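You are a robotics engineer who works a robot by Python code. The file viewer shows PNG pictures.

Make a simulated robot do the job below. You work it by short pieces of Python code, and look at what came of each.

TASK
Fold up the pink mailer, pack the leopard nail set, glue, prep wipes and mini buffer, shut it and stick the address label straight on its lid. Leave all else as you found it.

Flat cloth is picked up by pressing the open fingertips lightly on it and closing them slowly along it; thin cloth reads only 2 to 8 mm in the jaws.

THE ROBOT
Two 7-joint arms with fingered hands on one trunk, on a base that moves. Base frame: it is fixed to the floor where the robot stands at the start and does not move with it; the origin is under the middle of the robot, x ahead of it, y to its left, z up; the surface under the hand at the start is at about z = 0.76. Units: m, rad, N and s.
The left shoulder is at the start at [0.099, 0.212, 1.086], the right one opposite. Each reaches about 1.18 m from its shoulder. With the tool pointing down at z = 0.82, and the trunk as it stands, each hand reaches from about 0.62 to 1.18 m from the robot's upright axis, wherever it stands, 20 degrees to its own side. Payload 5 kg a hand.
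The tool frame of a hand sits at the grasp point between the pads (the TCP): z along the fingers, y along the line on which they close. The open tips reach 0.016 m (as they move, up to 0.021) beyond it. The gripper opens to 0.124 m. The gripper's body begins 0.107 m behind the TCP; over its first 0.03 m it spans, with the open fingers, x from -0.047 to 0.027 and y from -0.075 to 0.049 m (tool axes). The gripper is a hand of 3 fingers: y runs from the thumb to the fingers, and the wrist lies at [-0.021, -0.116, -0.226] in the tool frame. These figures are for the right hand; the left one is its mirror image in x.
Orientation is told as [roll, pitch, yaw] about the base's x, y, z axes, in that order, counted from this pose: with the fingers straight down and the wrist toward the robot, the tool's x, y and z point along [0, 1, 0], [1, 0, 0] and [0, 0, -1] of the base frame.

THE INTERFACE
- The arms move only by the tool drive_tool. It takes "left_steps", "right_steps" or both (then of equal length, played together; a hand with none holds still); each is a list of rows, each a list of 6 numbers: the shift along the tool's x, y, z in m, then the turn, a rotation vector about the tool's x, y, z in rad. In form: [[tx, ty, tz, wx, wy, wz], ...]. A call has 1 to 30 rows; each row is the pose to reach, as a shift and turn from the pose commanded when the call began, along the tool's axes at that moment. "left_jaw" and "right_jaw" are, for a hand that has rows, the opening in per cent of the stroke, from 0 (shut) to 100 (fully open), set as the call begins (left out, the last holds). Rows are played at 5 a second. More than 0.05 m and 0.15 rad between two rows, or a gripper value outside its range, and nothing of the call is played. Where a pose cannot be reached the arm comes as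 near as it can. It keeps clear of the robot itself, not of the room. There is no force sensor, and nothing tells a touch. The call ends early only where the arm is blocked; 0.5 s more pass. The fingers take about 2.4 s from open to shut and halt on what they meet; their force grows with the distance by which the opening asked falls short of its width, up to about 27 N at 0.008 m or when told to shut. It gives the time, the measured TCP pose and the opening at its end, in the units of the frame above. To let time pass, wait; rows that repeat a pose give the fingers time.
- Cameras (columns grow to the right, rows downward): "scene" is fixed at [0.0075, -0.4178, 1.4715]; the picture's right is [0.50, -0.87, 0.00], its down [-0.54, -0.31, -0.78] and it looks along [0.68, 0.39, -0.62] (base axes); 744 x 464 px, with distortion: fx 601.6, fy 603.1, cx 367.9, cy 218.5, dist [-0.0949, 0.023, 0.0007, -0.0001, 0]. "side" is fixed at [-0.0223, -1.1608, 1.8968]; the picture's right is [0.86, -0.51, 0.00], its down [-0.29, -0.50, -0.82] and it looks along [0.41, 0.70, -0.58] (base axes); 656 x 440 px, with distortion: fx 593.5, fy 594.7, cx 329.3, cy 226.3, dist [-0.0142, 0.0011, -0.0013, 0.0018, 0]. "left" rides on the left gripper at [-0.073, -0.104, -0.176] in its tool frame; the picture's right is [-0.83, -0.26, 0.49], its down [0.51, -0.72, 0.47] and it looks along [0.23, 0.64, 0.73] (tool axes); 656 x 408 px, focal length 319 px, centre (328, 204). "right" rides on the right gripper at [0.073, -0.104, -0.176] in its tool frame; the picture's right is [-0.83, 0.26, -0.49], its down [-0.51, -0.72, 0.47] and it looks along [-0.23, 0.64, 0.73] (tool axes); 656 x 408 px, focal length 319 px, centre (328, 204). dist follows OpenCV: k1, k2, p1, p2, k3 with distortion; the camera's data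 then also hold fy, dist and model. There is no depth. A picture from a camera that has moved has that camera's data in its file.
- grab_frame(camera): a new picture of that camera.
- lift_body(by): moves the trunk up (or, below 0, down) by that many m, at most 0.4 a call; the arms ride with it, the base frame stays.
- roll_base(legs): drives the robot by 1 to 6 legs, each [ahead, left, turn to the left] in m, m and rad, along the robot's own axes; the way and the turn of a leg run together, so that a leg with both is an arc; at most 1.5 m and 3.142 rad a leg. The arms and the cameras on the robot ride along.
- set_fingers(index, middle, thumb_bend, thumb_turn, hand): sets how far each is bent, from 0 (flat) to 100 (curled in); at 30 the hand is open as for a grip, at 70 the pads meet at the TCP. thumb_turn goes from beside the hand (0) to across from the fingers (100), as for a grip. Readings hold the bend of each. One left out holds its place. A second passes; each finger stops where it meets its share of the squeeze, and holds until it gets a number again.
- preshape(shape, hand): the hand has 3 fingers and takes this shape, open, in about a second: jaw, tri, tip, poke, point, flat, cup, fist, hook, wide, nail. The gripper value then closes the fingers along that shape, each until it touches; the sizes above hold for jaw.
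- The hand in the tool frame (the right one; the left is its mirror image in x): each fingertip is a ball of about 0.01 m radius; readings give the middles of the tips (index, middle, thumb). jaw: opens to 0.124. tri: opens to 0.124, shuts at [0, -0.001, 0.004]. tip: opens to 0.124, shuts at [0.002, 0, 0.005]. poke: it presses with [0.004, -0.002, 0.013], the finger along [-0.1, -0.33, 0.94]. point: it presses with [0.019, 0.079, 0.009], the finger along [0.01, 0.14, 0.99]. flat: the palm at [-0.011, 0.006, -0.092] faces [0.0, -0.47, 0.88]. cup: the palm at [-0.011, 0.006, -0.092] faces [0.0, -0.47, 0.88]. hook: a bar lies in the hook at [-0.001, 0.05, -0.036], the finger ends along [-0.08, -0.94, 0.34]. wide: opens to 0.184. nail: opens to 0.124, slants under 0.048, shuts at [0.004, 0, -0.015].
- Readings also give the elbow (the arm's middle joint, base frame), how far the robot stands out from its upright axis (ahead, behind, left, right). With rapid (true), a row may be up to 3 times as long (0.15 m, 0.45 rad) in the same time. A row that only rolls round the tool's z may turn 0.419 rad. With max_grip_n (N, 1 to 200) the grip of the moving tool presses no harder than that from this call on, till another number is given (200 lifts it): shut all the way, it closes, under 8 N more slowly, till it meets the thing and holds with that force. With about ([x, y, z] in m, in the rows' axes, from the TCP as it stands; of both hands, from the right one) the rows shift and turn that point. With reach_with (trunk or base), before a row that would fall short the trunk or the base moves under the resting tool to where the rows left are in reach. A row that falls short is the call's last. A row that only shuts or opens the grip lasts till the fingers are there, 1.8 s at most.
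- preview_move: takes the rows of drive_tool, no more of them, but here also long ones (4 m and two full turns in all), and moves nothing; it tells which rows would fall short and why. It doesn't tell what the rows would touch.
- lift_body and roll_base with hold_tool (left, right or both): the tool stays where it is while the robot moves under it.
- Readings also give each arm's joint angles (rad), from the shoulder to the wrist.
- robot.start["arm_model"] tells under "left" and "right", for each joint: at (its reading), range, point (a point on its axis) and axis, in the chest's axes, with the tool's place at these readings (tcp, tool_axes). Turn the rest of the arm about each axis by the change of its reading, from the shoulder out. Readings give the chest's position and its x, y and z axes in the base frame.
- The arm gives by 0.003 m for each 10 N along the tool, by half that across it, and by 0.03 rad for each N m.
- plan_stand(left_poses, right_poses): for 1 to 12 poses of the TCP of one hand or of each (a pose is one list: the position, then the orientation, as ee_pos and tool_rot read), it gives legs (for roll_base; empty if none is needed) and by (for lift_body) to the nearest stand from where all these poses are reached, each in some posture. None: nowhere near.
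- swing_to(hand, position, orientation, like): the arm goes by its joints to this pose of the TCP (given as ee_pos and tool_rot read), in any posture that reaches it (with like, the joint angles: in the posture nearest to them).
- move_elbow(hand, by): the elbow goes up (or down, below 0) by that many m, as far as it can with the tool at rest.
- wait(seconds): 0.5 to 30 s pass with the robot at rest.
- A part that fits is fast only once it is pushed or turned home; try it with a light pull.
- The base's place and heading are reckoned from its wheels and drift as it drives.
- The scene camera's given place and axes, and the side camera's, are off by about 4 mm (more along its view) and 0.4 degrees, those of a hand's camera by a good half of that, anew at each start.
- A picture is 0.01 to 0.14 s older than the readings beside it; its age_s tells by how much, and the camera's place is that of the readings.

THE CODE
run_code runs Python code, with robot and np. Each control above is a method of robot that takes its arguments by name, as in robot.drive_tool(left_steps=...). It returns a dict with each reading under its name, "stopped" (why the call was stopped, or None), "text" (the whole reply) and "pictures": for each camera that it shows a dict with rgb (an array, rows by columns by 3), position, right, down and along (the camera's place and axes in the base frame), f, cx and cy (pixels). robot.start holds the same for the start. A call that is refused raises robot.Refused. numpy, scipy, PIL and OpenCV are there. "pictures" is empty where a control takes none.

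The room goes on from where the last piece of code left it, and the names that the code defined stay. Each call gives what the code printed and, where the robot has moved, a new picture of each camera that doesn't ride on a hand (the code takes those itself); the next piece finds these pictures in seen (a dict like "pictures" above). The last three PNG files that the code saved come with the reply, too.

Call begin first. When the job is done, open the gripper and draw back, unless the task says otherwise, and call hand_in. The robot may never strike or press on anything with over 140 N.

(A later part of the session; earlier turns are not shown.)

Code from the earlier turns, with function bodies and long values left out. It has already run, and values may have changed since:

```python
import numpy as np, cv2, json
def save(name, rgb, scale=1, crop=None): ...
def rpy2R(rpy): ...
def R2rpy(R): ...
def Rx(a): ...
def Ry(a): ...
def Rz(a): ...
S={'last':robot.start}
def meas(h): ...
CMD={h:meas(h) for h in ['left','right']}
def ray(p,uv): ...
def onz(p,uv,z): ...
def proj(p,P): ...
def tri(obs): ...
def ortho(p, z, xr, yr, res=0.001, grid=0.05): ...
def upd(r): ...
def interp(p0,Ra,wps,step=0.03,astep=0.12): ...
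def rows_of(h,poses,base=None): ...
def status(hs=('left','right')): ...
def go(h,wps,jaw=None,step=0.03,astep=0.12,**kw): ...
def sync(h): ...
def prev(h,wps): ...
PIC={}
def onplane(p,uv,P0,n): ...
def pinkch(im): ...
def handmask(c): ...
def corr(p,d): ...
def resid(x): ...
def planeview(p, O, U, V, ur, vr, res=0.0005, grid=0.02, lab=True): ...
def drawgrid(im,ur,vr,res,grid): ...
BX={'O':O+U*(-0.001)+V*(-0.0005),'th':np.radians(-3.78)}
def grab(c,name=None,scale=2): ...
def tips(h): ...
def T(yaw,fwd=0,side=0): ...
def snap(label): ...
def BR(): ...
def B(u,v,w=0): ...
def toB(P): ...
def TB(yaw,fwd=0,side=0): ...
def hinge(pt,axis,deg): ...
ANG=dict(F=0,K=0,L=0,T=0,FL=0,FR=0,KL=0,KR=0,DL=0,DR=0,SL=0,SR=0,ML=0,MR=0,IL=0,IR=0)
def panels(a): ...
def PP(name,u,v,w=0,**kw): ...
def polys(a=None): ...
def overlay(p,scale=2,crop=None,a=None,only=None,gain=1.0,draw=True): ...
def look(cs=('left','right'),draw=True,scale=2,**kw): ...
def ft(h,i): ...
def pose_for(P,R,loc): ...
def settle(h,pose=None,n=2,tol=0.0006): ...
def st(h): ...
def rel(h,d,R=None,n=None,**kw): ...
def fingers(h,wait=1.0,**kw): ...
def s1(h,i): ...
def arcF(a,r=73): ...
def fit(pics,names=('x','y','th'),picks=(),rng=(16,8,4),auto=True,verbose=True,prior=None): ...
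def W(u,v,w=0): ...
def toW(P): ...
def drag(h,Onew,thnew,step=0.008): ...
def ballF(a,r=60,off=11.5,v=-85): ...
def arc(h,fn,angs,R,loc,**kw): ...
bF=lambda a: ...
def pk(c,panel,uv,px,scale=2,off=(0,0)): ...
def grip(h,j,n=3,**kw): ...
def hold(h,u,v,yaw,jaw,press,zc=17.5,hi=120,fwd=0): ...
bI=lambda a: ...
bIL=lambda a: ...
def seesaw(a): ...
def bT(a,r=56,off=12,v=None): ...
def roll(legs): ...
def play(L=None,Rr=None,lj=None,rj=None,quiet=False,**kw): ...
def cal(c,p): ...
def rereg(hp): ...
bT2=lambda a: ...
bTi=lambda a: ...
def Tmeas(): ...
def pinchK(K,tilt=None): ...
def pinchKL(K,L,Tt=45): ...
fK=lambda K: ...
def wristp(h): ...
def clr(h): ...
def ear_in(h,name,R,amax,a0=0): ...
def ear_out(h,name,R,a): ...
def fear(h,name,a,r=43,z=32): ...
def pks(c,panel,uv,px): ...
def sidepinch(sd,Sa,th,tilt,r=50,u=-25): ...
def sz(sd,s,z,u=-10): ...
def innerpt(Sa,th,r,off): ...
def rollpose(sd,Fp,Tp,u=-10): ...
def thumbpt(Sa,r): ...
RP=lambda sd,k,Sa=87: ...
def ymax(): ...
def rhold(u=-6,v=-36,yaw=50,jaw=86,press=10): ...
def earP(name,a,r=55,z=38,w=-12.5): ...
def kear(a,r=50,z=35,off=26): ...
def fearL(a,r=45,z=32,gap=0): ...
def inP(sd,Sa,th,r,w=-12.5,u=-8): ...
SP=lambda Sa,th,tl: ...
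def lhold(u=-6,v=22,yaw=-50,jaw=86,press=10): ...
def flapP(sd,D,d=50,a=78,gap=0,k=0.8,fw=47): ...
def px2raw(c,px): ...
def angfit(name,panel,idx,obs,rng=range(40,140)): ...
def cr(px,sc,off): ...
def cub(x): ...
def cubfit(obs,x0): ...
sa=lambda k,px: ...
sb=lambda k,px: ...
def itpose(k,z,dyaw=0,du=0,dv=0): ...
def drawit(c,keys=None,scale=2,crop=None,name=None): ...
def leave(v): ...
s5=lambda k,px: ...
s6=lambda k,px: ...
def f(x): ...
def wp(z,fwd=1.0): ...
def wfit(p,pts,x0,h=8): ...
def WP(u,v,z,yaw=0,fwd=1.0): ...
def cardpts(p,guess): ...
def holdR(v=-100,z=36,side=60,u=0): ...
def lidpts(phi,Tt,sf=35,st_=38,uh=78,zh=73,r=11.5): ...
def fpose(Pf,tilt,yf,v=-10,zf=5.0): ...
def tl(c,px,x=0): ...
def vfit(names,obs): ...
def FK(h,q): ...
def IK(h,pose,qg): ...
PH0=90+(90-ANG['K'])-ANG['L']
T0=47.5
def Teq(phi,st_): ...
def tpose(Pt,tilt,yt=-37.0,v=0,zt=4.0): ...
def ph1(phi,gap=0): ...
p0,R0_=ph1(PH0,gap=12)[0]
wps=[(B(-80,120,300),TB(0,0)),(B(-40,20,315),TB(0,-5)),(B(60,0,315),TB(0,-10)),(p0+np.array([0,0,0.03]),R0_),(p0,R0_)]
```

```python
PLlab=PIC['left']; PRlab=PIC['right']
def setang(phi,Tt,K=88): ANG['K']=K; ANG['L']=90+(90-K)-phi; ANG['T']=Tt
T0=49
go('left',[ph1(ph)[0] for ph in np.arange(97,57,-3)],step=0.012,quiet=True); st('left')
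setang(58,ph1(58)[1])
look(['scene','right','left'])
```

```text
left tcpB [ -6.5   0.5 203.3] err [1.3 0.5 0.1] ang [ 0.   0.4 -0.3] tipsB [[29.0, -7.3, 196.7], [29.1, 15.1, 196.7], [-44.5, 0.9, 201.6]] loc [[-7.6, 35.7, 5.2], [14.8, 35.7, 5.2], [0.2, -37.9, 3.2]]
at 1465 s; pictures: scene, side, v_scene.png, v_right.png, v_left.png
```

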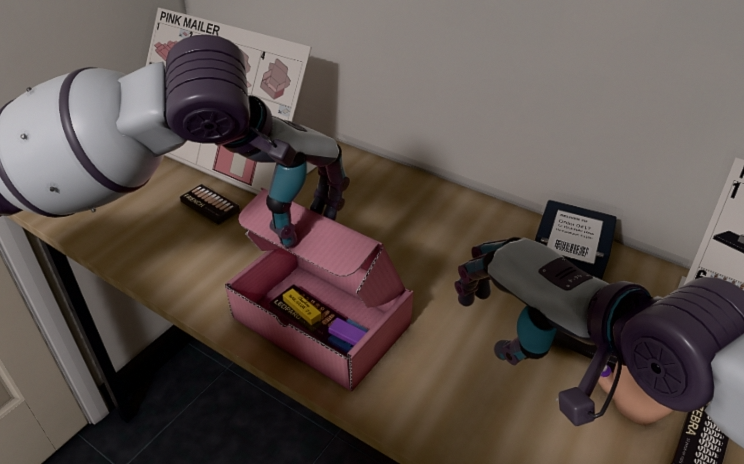

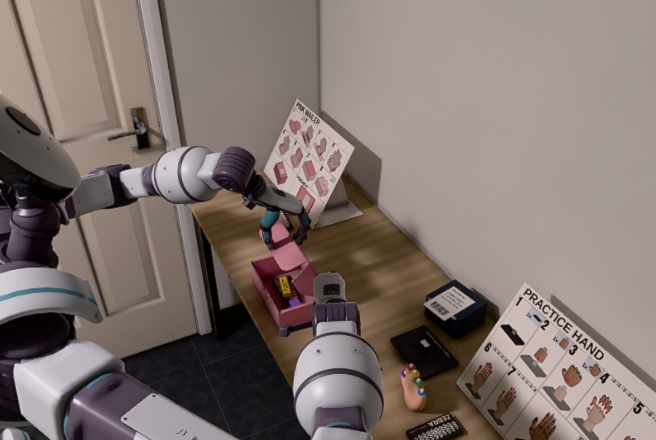

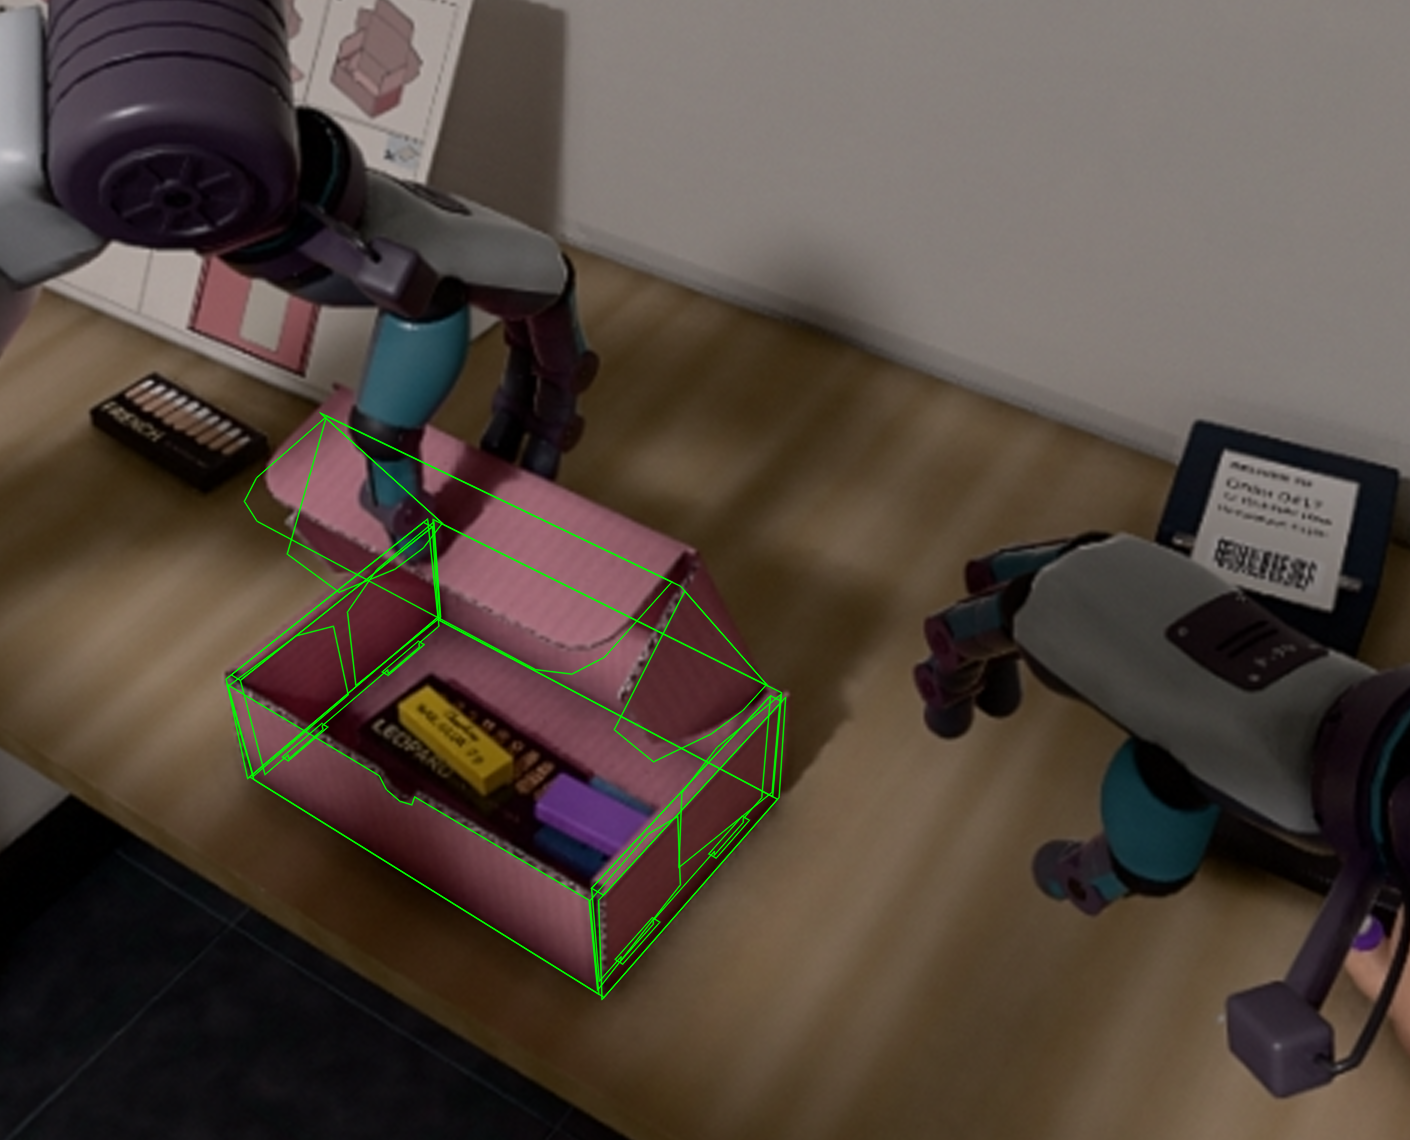

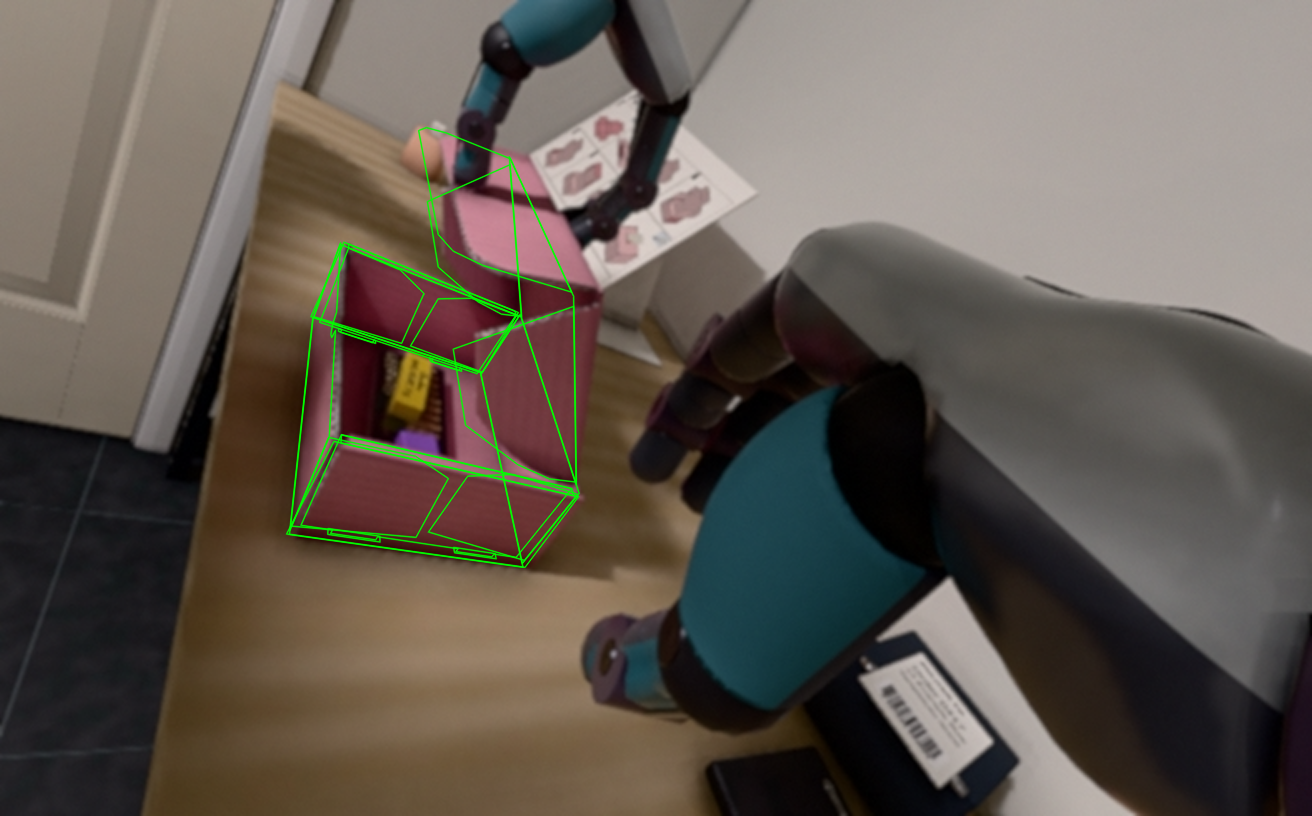

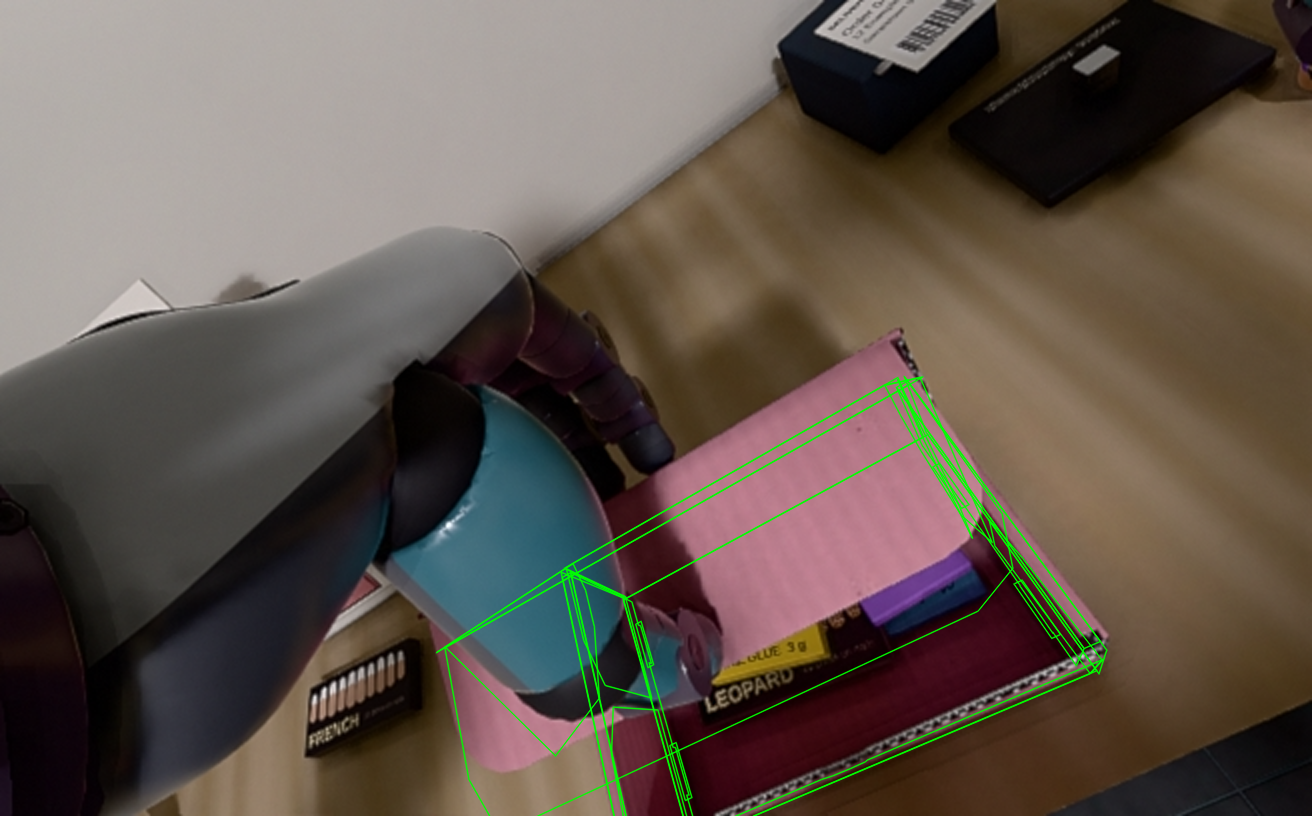

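```python
ANG['K']=87; ANG['L']=28; ANG['T']=75
vfit(['L','T'],[('scene','L',3,(697,551)),('scene','L',2,(333,385)),('left','L',3,(903,328)),('right','L',3,(603,291))]) if False else None
for c in ('scene','side','right','left'): grab(c,scale=0) if False else None
fit([PIC[c] for c in ('scene','right','left')],names=('L','T'))
fit([PIC[c] for c in ('scene','right','left')],names=('x','y','th','L','T','K'))
def state(uh=None):
    K=ANG['K']; phi=90+(90-K)-ANG['L']; Tt=ANG['T']; uh=74+73*np.cos(np.radians(K))
    H,_,_,tip=lidpts(phi,Tt,uh=uh); a=np.radians(phi); b=np.radians(phi-Tt)
    pm,Rm=meas('left'); tp=[toB(pm+Rm@np.array(x))[[0,2]] for x in S['last']['left_fingertips']]
    f=(tp[0]+tp[1])/2-H; t=tp[2]-H
    print('phi %.1f T %.1f H'%(phi,Tt),H.round(1),'tip',tip.round(1),'finger sf %.1f n %.1f'%(-f@[-np.cos(a),np.sin(a)],f@[np.sin(a),np.cos(a)]),'thumb st %.1f n %.1f'%(t@[-np.cos(b),np.sin(b)],t@[np.sin(b),np.cos(b)]))
state()
look(['scene','right','left'])
```

```text
fit {'L': 28.8, 'T': 74.6} n {'base': 94, 'F': 90, 'K': 19, 'L': 73, 'T': 66, 'FL': 16, 'DL': 15, 'SL': 25, 'ML': 19, 'IL': 6, 'KR': 12, 'DR': 33, 'SR': 61, 'FR': 5, 'IR': 3, 'MR': 12} med 0.75 picks []
fit {'x': 515.5, 'y': -31.2, 'th': -5.5, 'L': 25.2, 'T': 76.9, 'K': 89.5} n {'base': 99, 'F': 89, 'K': 20, 'L': 76, 'T': 71, 'FL': 14, 'DL': 15, 'SL': 24, 'ML': 16, 'KR': 13, 'DR': 34, 'SR': 66, 'MR': 18, 'IR': 5, 'IL': 4, 'FR': 5} med 0.68 picks []
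phi 65.3 T 76.9 H [ 14.8 203.4] tip [-51.9 189.8] finger sf 12.0 n 10.0 thumb st 58.6 n 10.1
at 1465 s; pictures: v_scene.png, v_right.png, v_left.png
```

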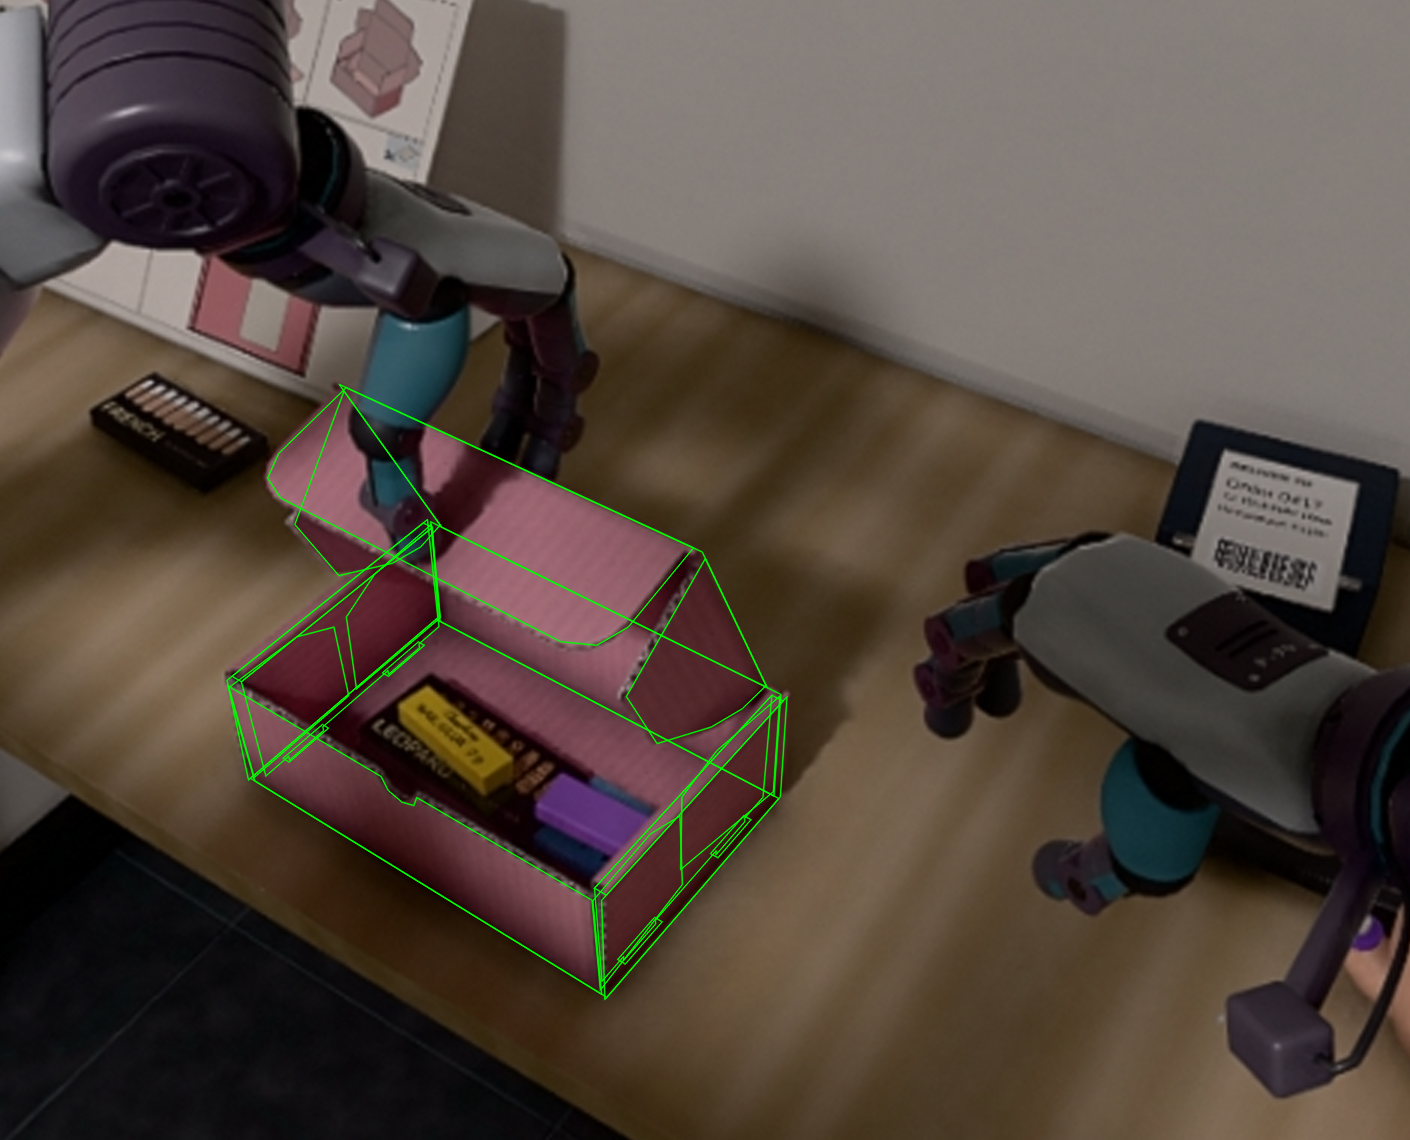

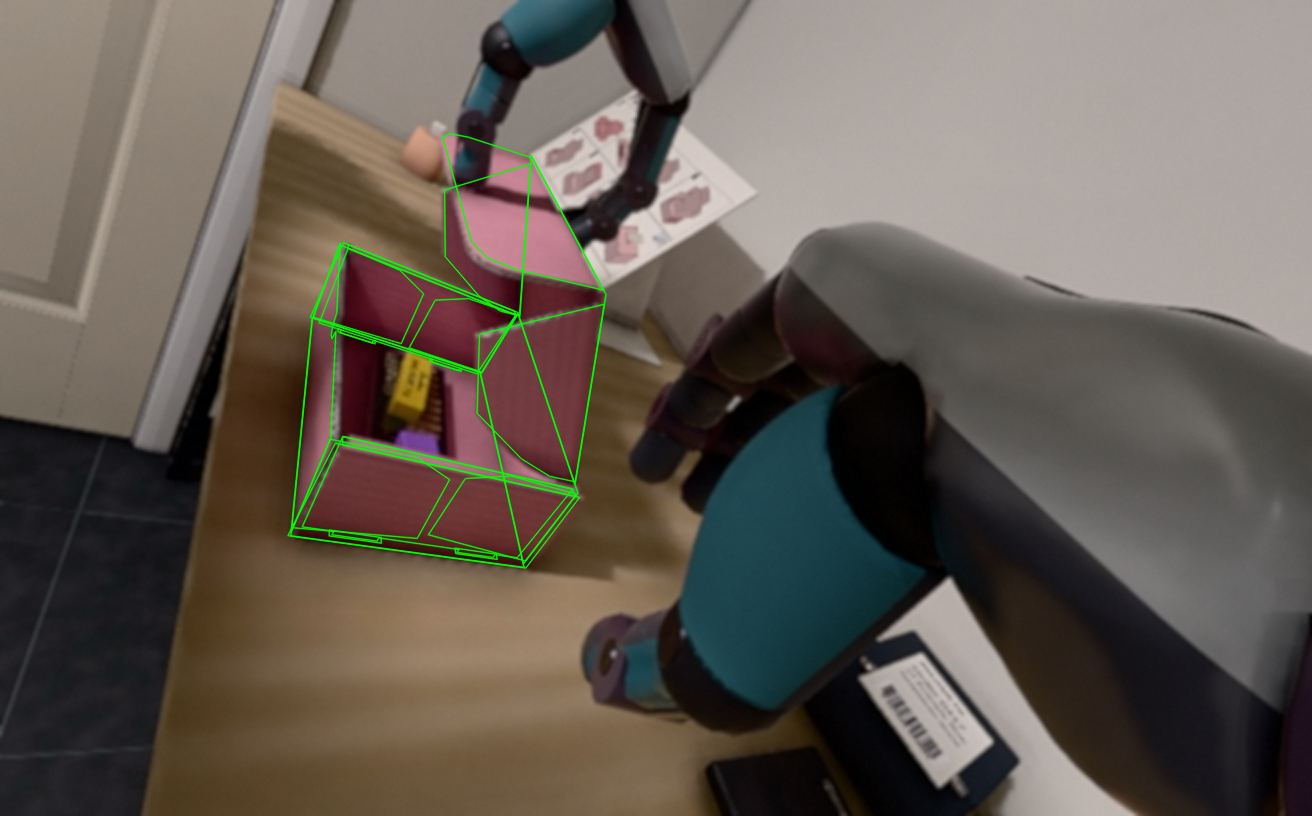

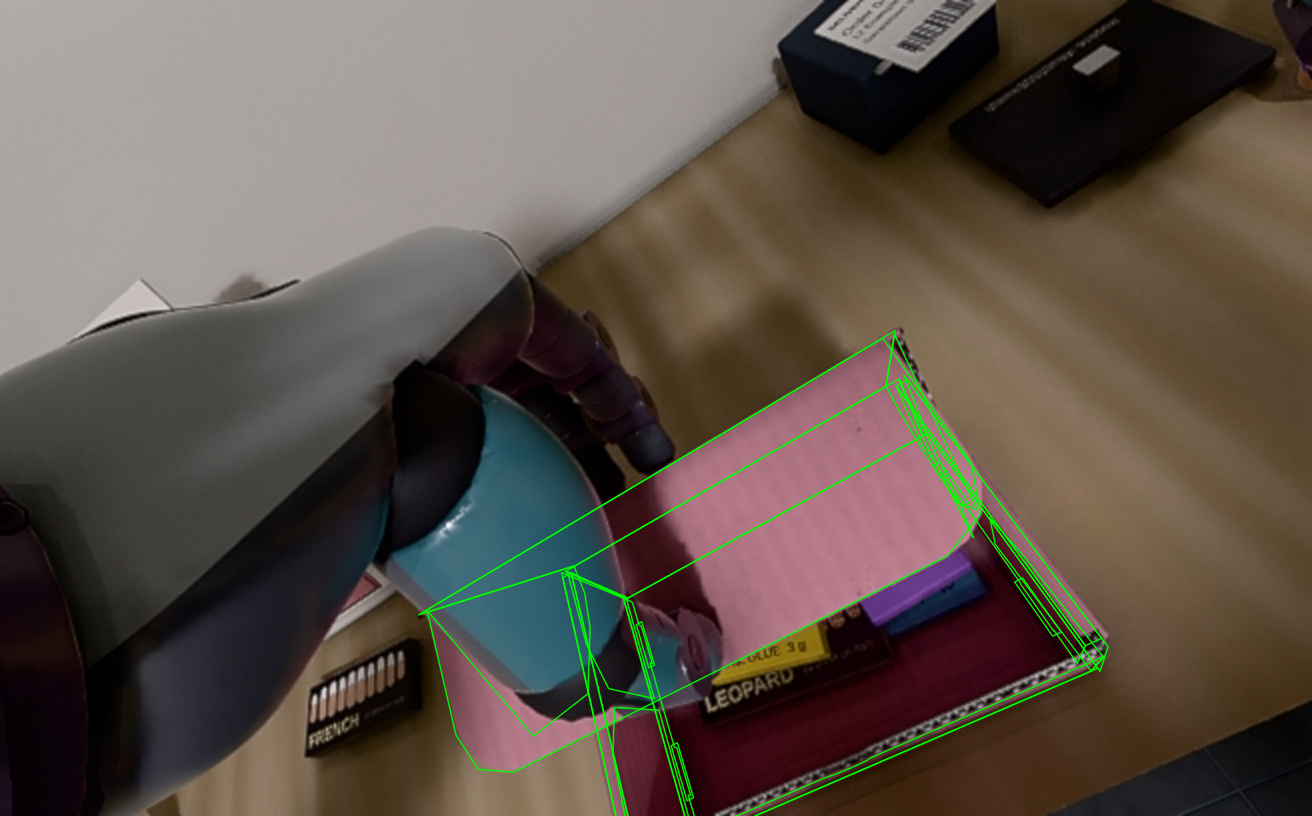

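```python
grip('right',70,n=2)
tl_=np.array(S['last']['right_fingertips'])*1000
from scipy.optimize import brentq
def offs(yaw,fwd=8,side=20): return (BR().T@TB(yaw,fwd,side)@tl_.T).T
yw=brentq(lambda y:offs(y)[0,0]-offs(y)[2,0],70,110); print(yw,offs(yw).round(1))
RS=TB(yw,8,20); o=offs(yw)
def stopP(ub,zc=36,v=0): return (B(ub-o[0,0],v,zc-(o[0,2]+o[2,2])/2),RS)
wR=[(B(60,-240,170),TB(80,18,10)),(B(125,-150,140),RS),(B(122,-20,110),RS),stopP(100),stopP(87)]
print(prev('right',wR))
qg=np.array(S['last']['right_joint angles'])
for w in wR:
    qg=IK('right',w,qg); P,Rt=FK('right',qg)
    print(qg.round(2),'wristB',toB(P[5]).round(0),'elbowB',toB(P[3]).round(0),'elbowW',toW(P[3]).round(0),'camB',toB(P[7]+Rt@np.array([0.073,-0.104,-0.176])).round(0))
```

```text
right gap 0.0854 loc [[7.9, 52.8, 5.6], [-15.8, 53.3, 5.7], [0.4, -53.6, 4.1]]
85.88936371438754 [[ -5.5  53.2   4.8]
 [ 16.8  53.2  -3.2]
 [ -5.5 -52.3 -11.1]]
every row is in reach
right fingertips at the last pose, as now bent (base frame): [[0.606, 0.013, 0.806], [0.629, 0.01, 0.798], [0.596, -0.093, 0.79]]
[ 1.69  0.85 -1.34  1.68  2.07 -0.84 -0.76] wristB [  88. -425.  342.] elbowB [-211. -751.  360.] elbowW [-301. -759.  360.] camB [  -8. -387.  315.]
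[ 1.78  0.47 -1.4   1.18  2.13 -1.17 -0.8 ] wristB [ 212. -300.  327.] elbowB [-122. -590.  360.] elbowW [-207. -601.  360.] camB [ 107. -279.  314.]
[ 1.77  0.24 -1.43  1.    2.1  -1.1  -0.78] wristB [ 209. -170.  297.] elbowB [-104. -480.  346.] elbowW [-186. -491.  346.] camB [ 104. -149.  284.]
[ 1.69  0.19 -1.45  0.95  2.08 -1.04 -0.84] wristB [ 192. -150.  226.] elbowB [-115. -458.  309.] elbowW [-196. -469.  309.] camB [  88. -129.  213.]
[ 1.69  0.22 -1.46  1.01  2.07 -1.01 -0.81] wristB [ 179. -150.  226.] elbowB [-116. -470.  308.] elbowW [-197. -481.  308.] camB [  75. -129.  213.]
at 1466 s; pictures: scene, side
```

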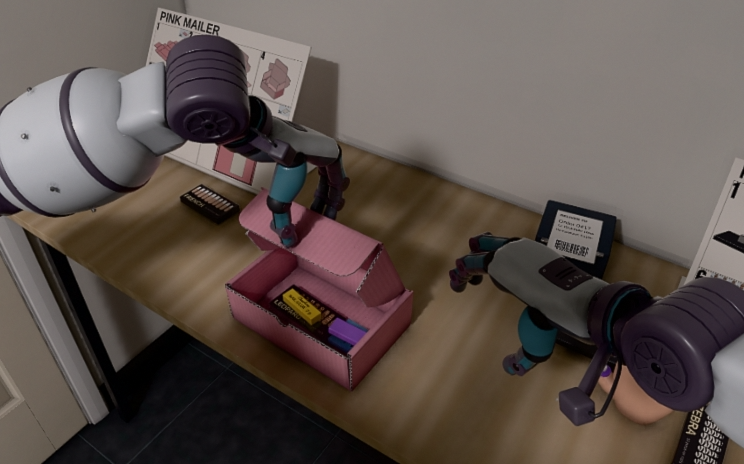

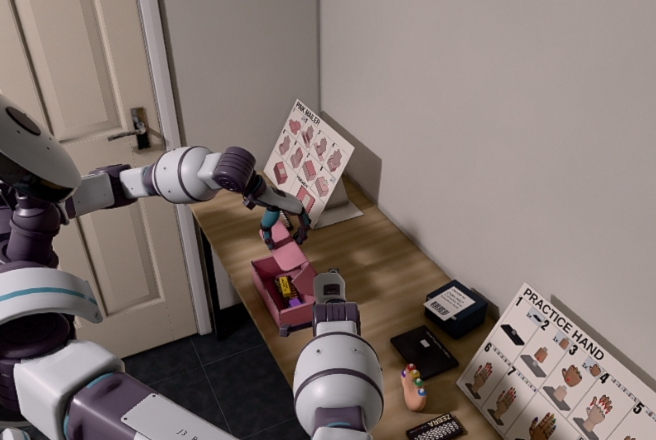

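```python
go('right',wR[:4],step=0.025,quiet=True); settle('right'); st('right'); st('left')
look(['scene','side','right'])
```

```text
right tcpB [105.9  -0.6  39.3] err [ 0.4 -0.6  0.1] ang [-0.1  0.1  0.1] tipsB [[100.3, 52.6, 44.0], [122.6, 52.7, 36.0], [100.5, -52.9, 28.2]] loc [[7.9, 52.8, 5.6], [-15.8, 53.3, 5.7], [0.4, -53.6, 4.1]]
left tcpB [ -6.7   1.3 203. ] err [ 1.3  0.6 -0.2] ang [ 0.   0.4 -0.4] tipsB [[28.7, -6.7, 196.4], [29.0, 15.7, 196.4], [-44.1, 1.6, 201.8]] loc [[-7.6, 35.7, 5.2], [14.8, 35.7, 5.2], [-0.1, -37.4, 2.7]]
at 1472 s; pictures: scene, side, v_scene.png, v_side.png, v_right.png
```

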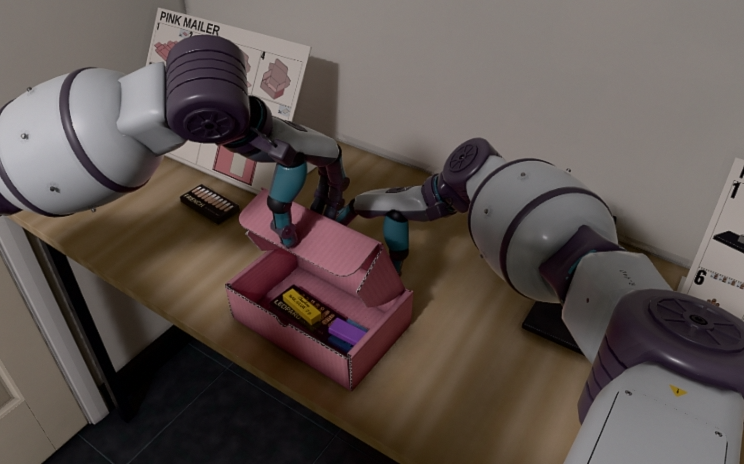

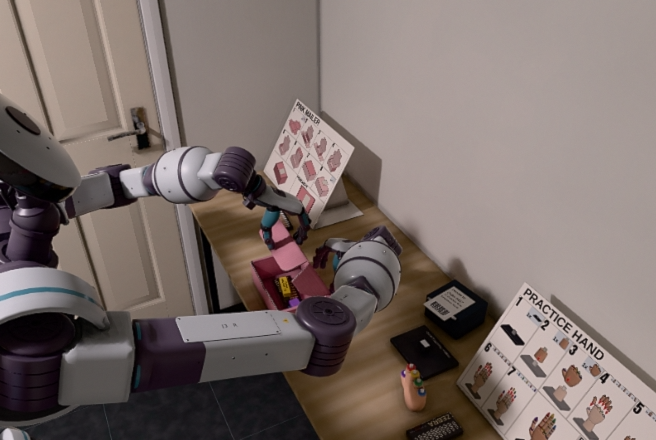

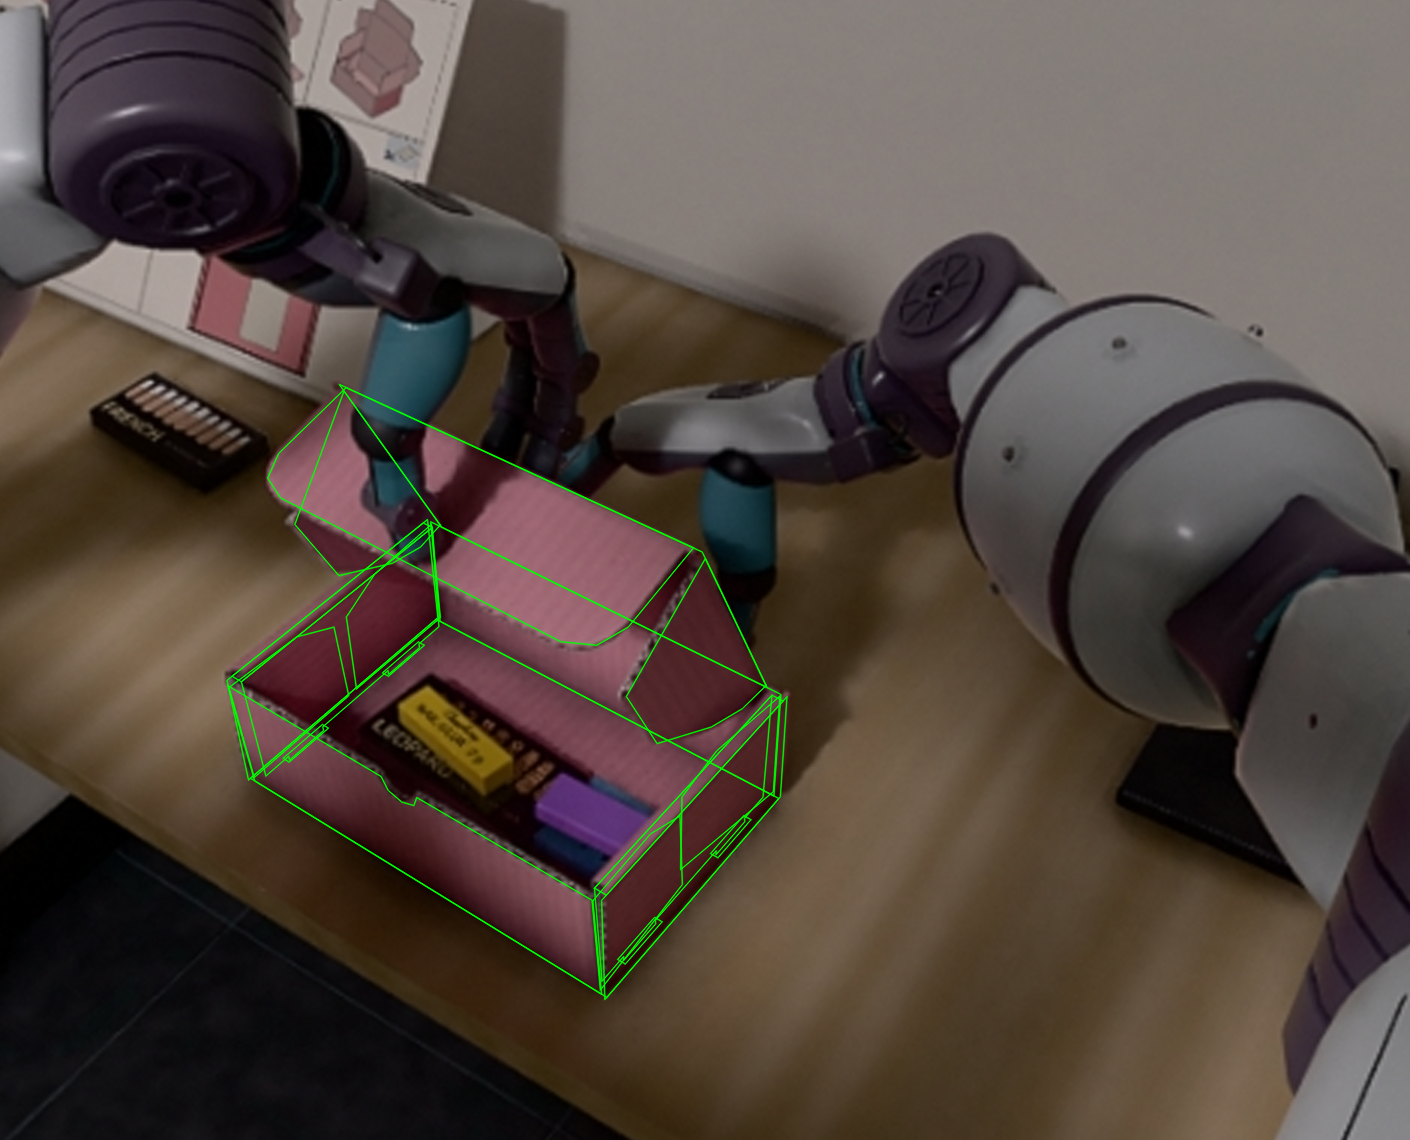

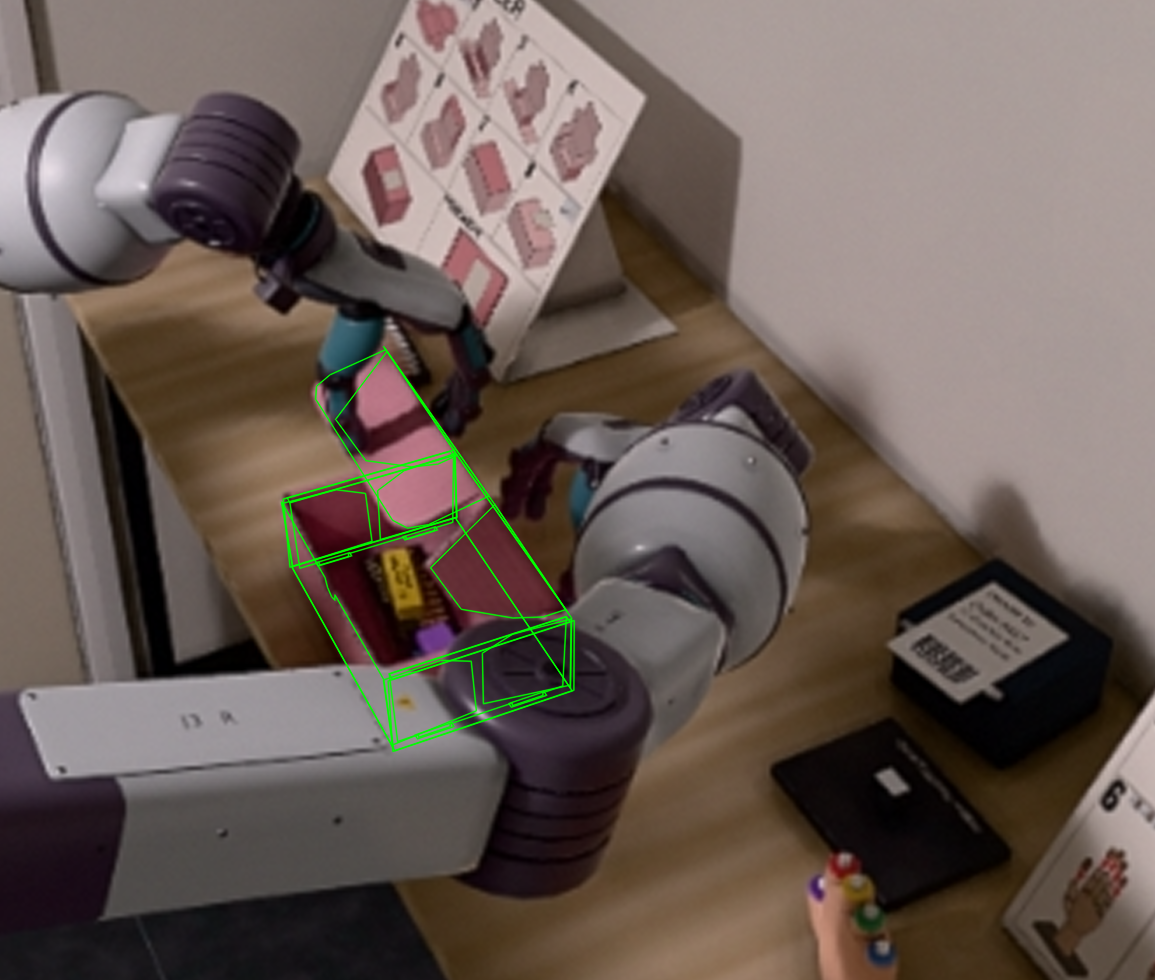

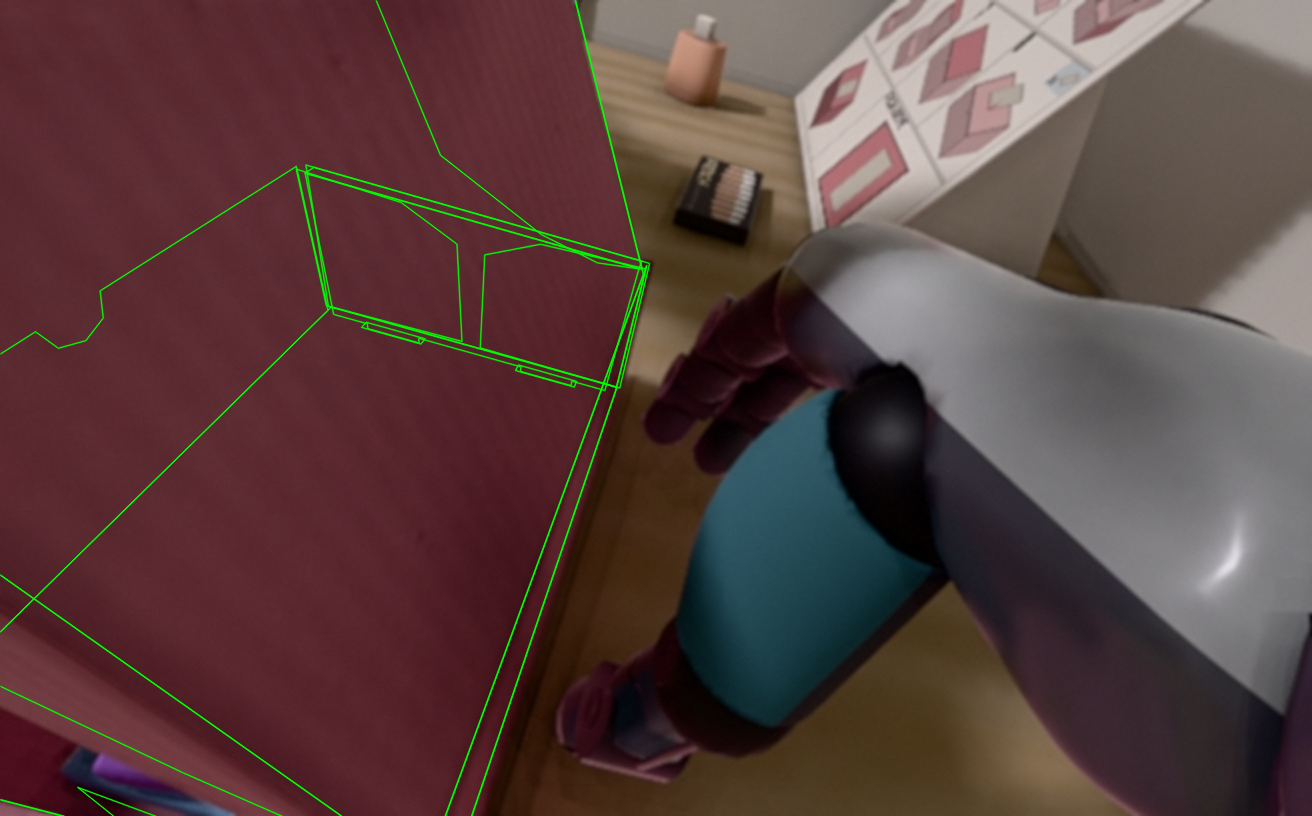

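```python
go('right',stopP(87.5),step=0.005,quiet=True); st('right')
DJ=73.4
def cg(phi,Tt,st_,uh=75.5,r=10.7,v=0,D=None):
    D=D or DJ
    sf=brentq(lambda s:np.linalg.norm(np.subtract(*lidpts(phi,Tt,s,st_,uh,73,r)[1:3]))-D,-10,90)
    H,Pf,Pt,tip=lidpts(phi,Tt,sf,st_,uh,73,r)
    d=Pf-Pt; tilt=np.degrees(np.arctan2(d[1],d[0]))+np.degrees(2.0/D)
    return tpose(Pt,tilt,yt=-37.6,zt=3.2,v=v),sf,tilt,tip
for a in ((65.3,77,58),(55,77,53),(42,78,47),(34,85,44),(29,100,41),(26.5,106,40),(22,101,40)):
    (p,R),sf,tilt,tip=cg(*a); print(a,toB(p).round(1),round(sf,1),round(tilt,1),tip.round(1))
print(toB(CMD['left'][0]))
path=[cg(65.3+(42-65.3)*s,77+s,58-11*s)[0] for s in np.linspace(0.1,1,10)]
go('left',path,step=0.012,quiet=True); st('left')
setang(42,78,89)
for c in ('scene','side','left'): grab(c)
fit([PIC[c] for c in ('scene','side','left')],names=('x','y','th','L','T')); state()
look(['scene','side','left'])
```

```text
right tcpB [94.2  2.1 38.7] err [ 1.2  2.1 -0.5] ang [-0.  0.  0.] tipsB [[88.7, 55.3, 43.5], [111.0, 55.3, 35.4], [88.7, -50.2, 27.6]] loc [[7.9, 52.8, 5.6], [-15.8, 53.3, 5.7], [0.4, -53.6, 4.1]]
(65.3, 77, 58) [ -5.7  -0.  204.1] 11.0 -1.7 [-51.1 189.6]
(55, 77, 53) [-22.4  -0.  184.7] 20.0 1.3 [-69.9 165.1]
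(42, 78, 47) [-38.6  -0.  158.1] 29.0 7.4 [-86.2 129.1]
(34, 85, 44) [-43.9  -0.  138.3] 35.7 14.5 [-86.3 100.4]
(29, 100, 41) [-38.9   0.  122.4] 47.4 18.7 [-72.1  78.3]
(26.5, 106, 40) [-36.6  -0.  115.7] 52.4 20.3 [-65.3  70.2]
(22, 101, 40) [-42.9   0.  108.1] 48.9 24.7 [-70.5  60. ]
[ -7.9618   0.7085 203.2347]
left tcpB [-39.2   1.6 158.6] err [-0.7  1.6  0.5] ang [ 0.1 -0.  -0.2] tipsB [[-3.2, -6.2, 158.1], [-1.4, 16.8, 158.9], [-75.6, 1.8, 151.1]] loc [[-7.6, 35.7, 5.2], [15.4, 37.5, 4.6], [0.1, -37.0, 2.7]]
fit {'x': 515.4, 'y': -33.8, 'th': -5.3, 'L': 48.0, 'T': 73.0} n {'base': 75, 'F': 82, 'K': 53, 'L': 70, 'T': 17, 'FL': 15, 'DL': 14, 'SL': 23, 'ML': 5, 'FR': 1, 'KR': 9, 'DR': 15, 'SR': 42, 'MR': 13, 'KL': 3, 'IL': 8} med 0.66 picks []
phi 43.0 T 73.0 H [-29.6 170.9] tip [-88.5 137. ] finger sf 28.4 n 9.5 thumb st 49.8 n 5.9
at 1475 s; pictures: scene, side, v_scene.png, v_side.png, v_left.png
```

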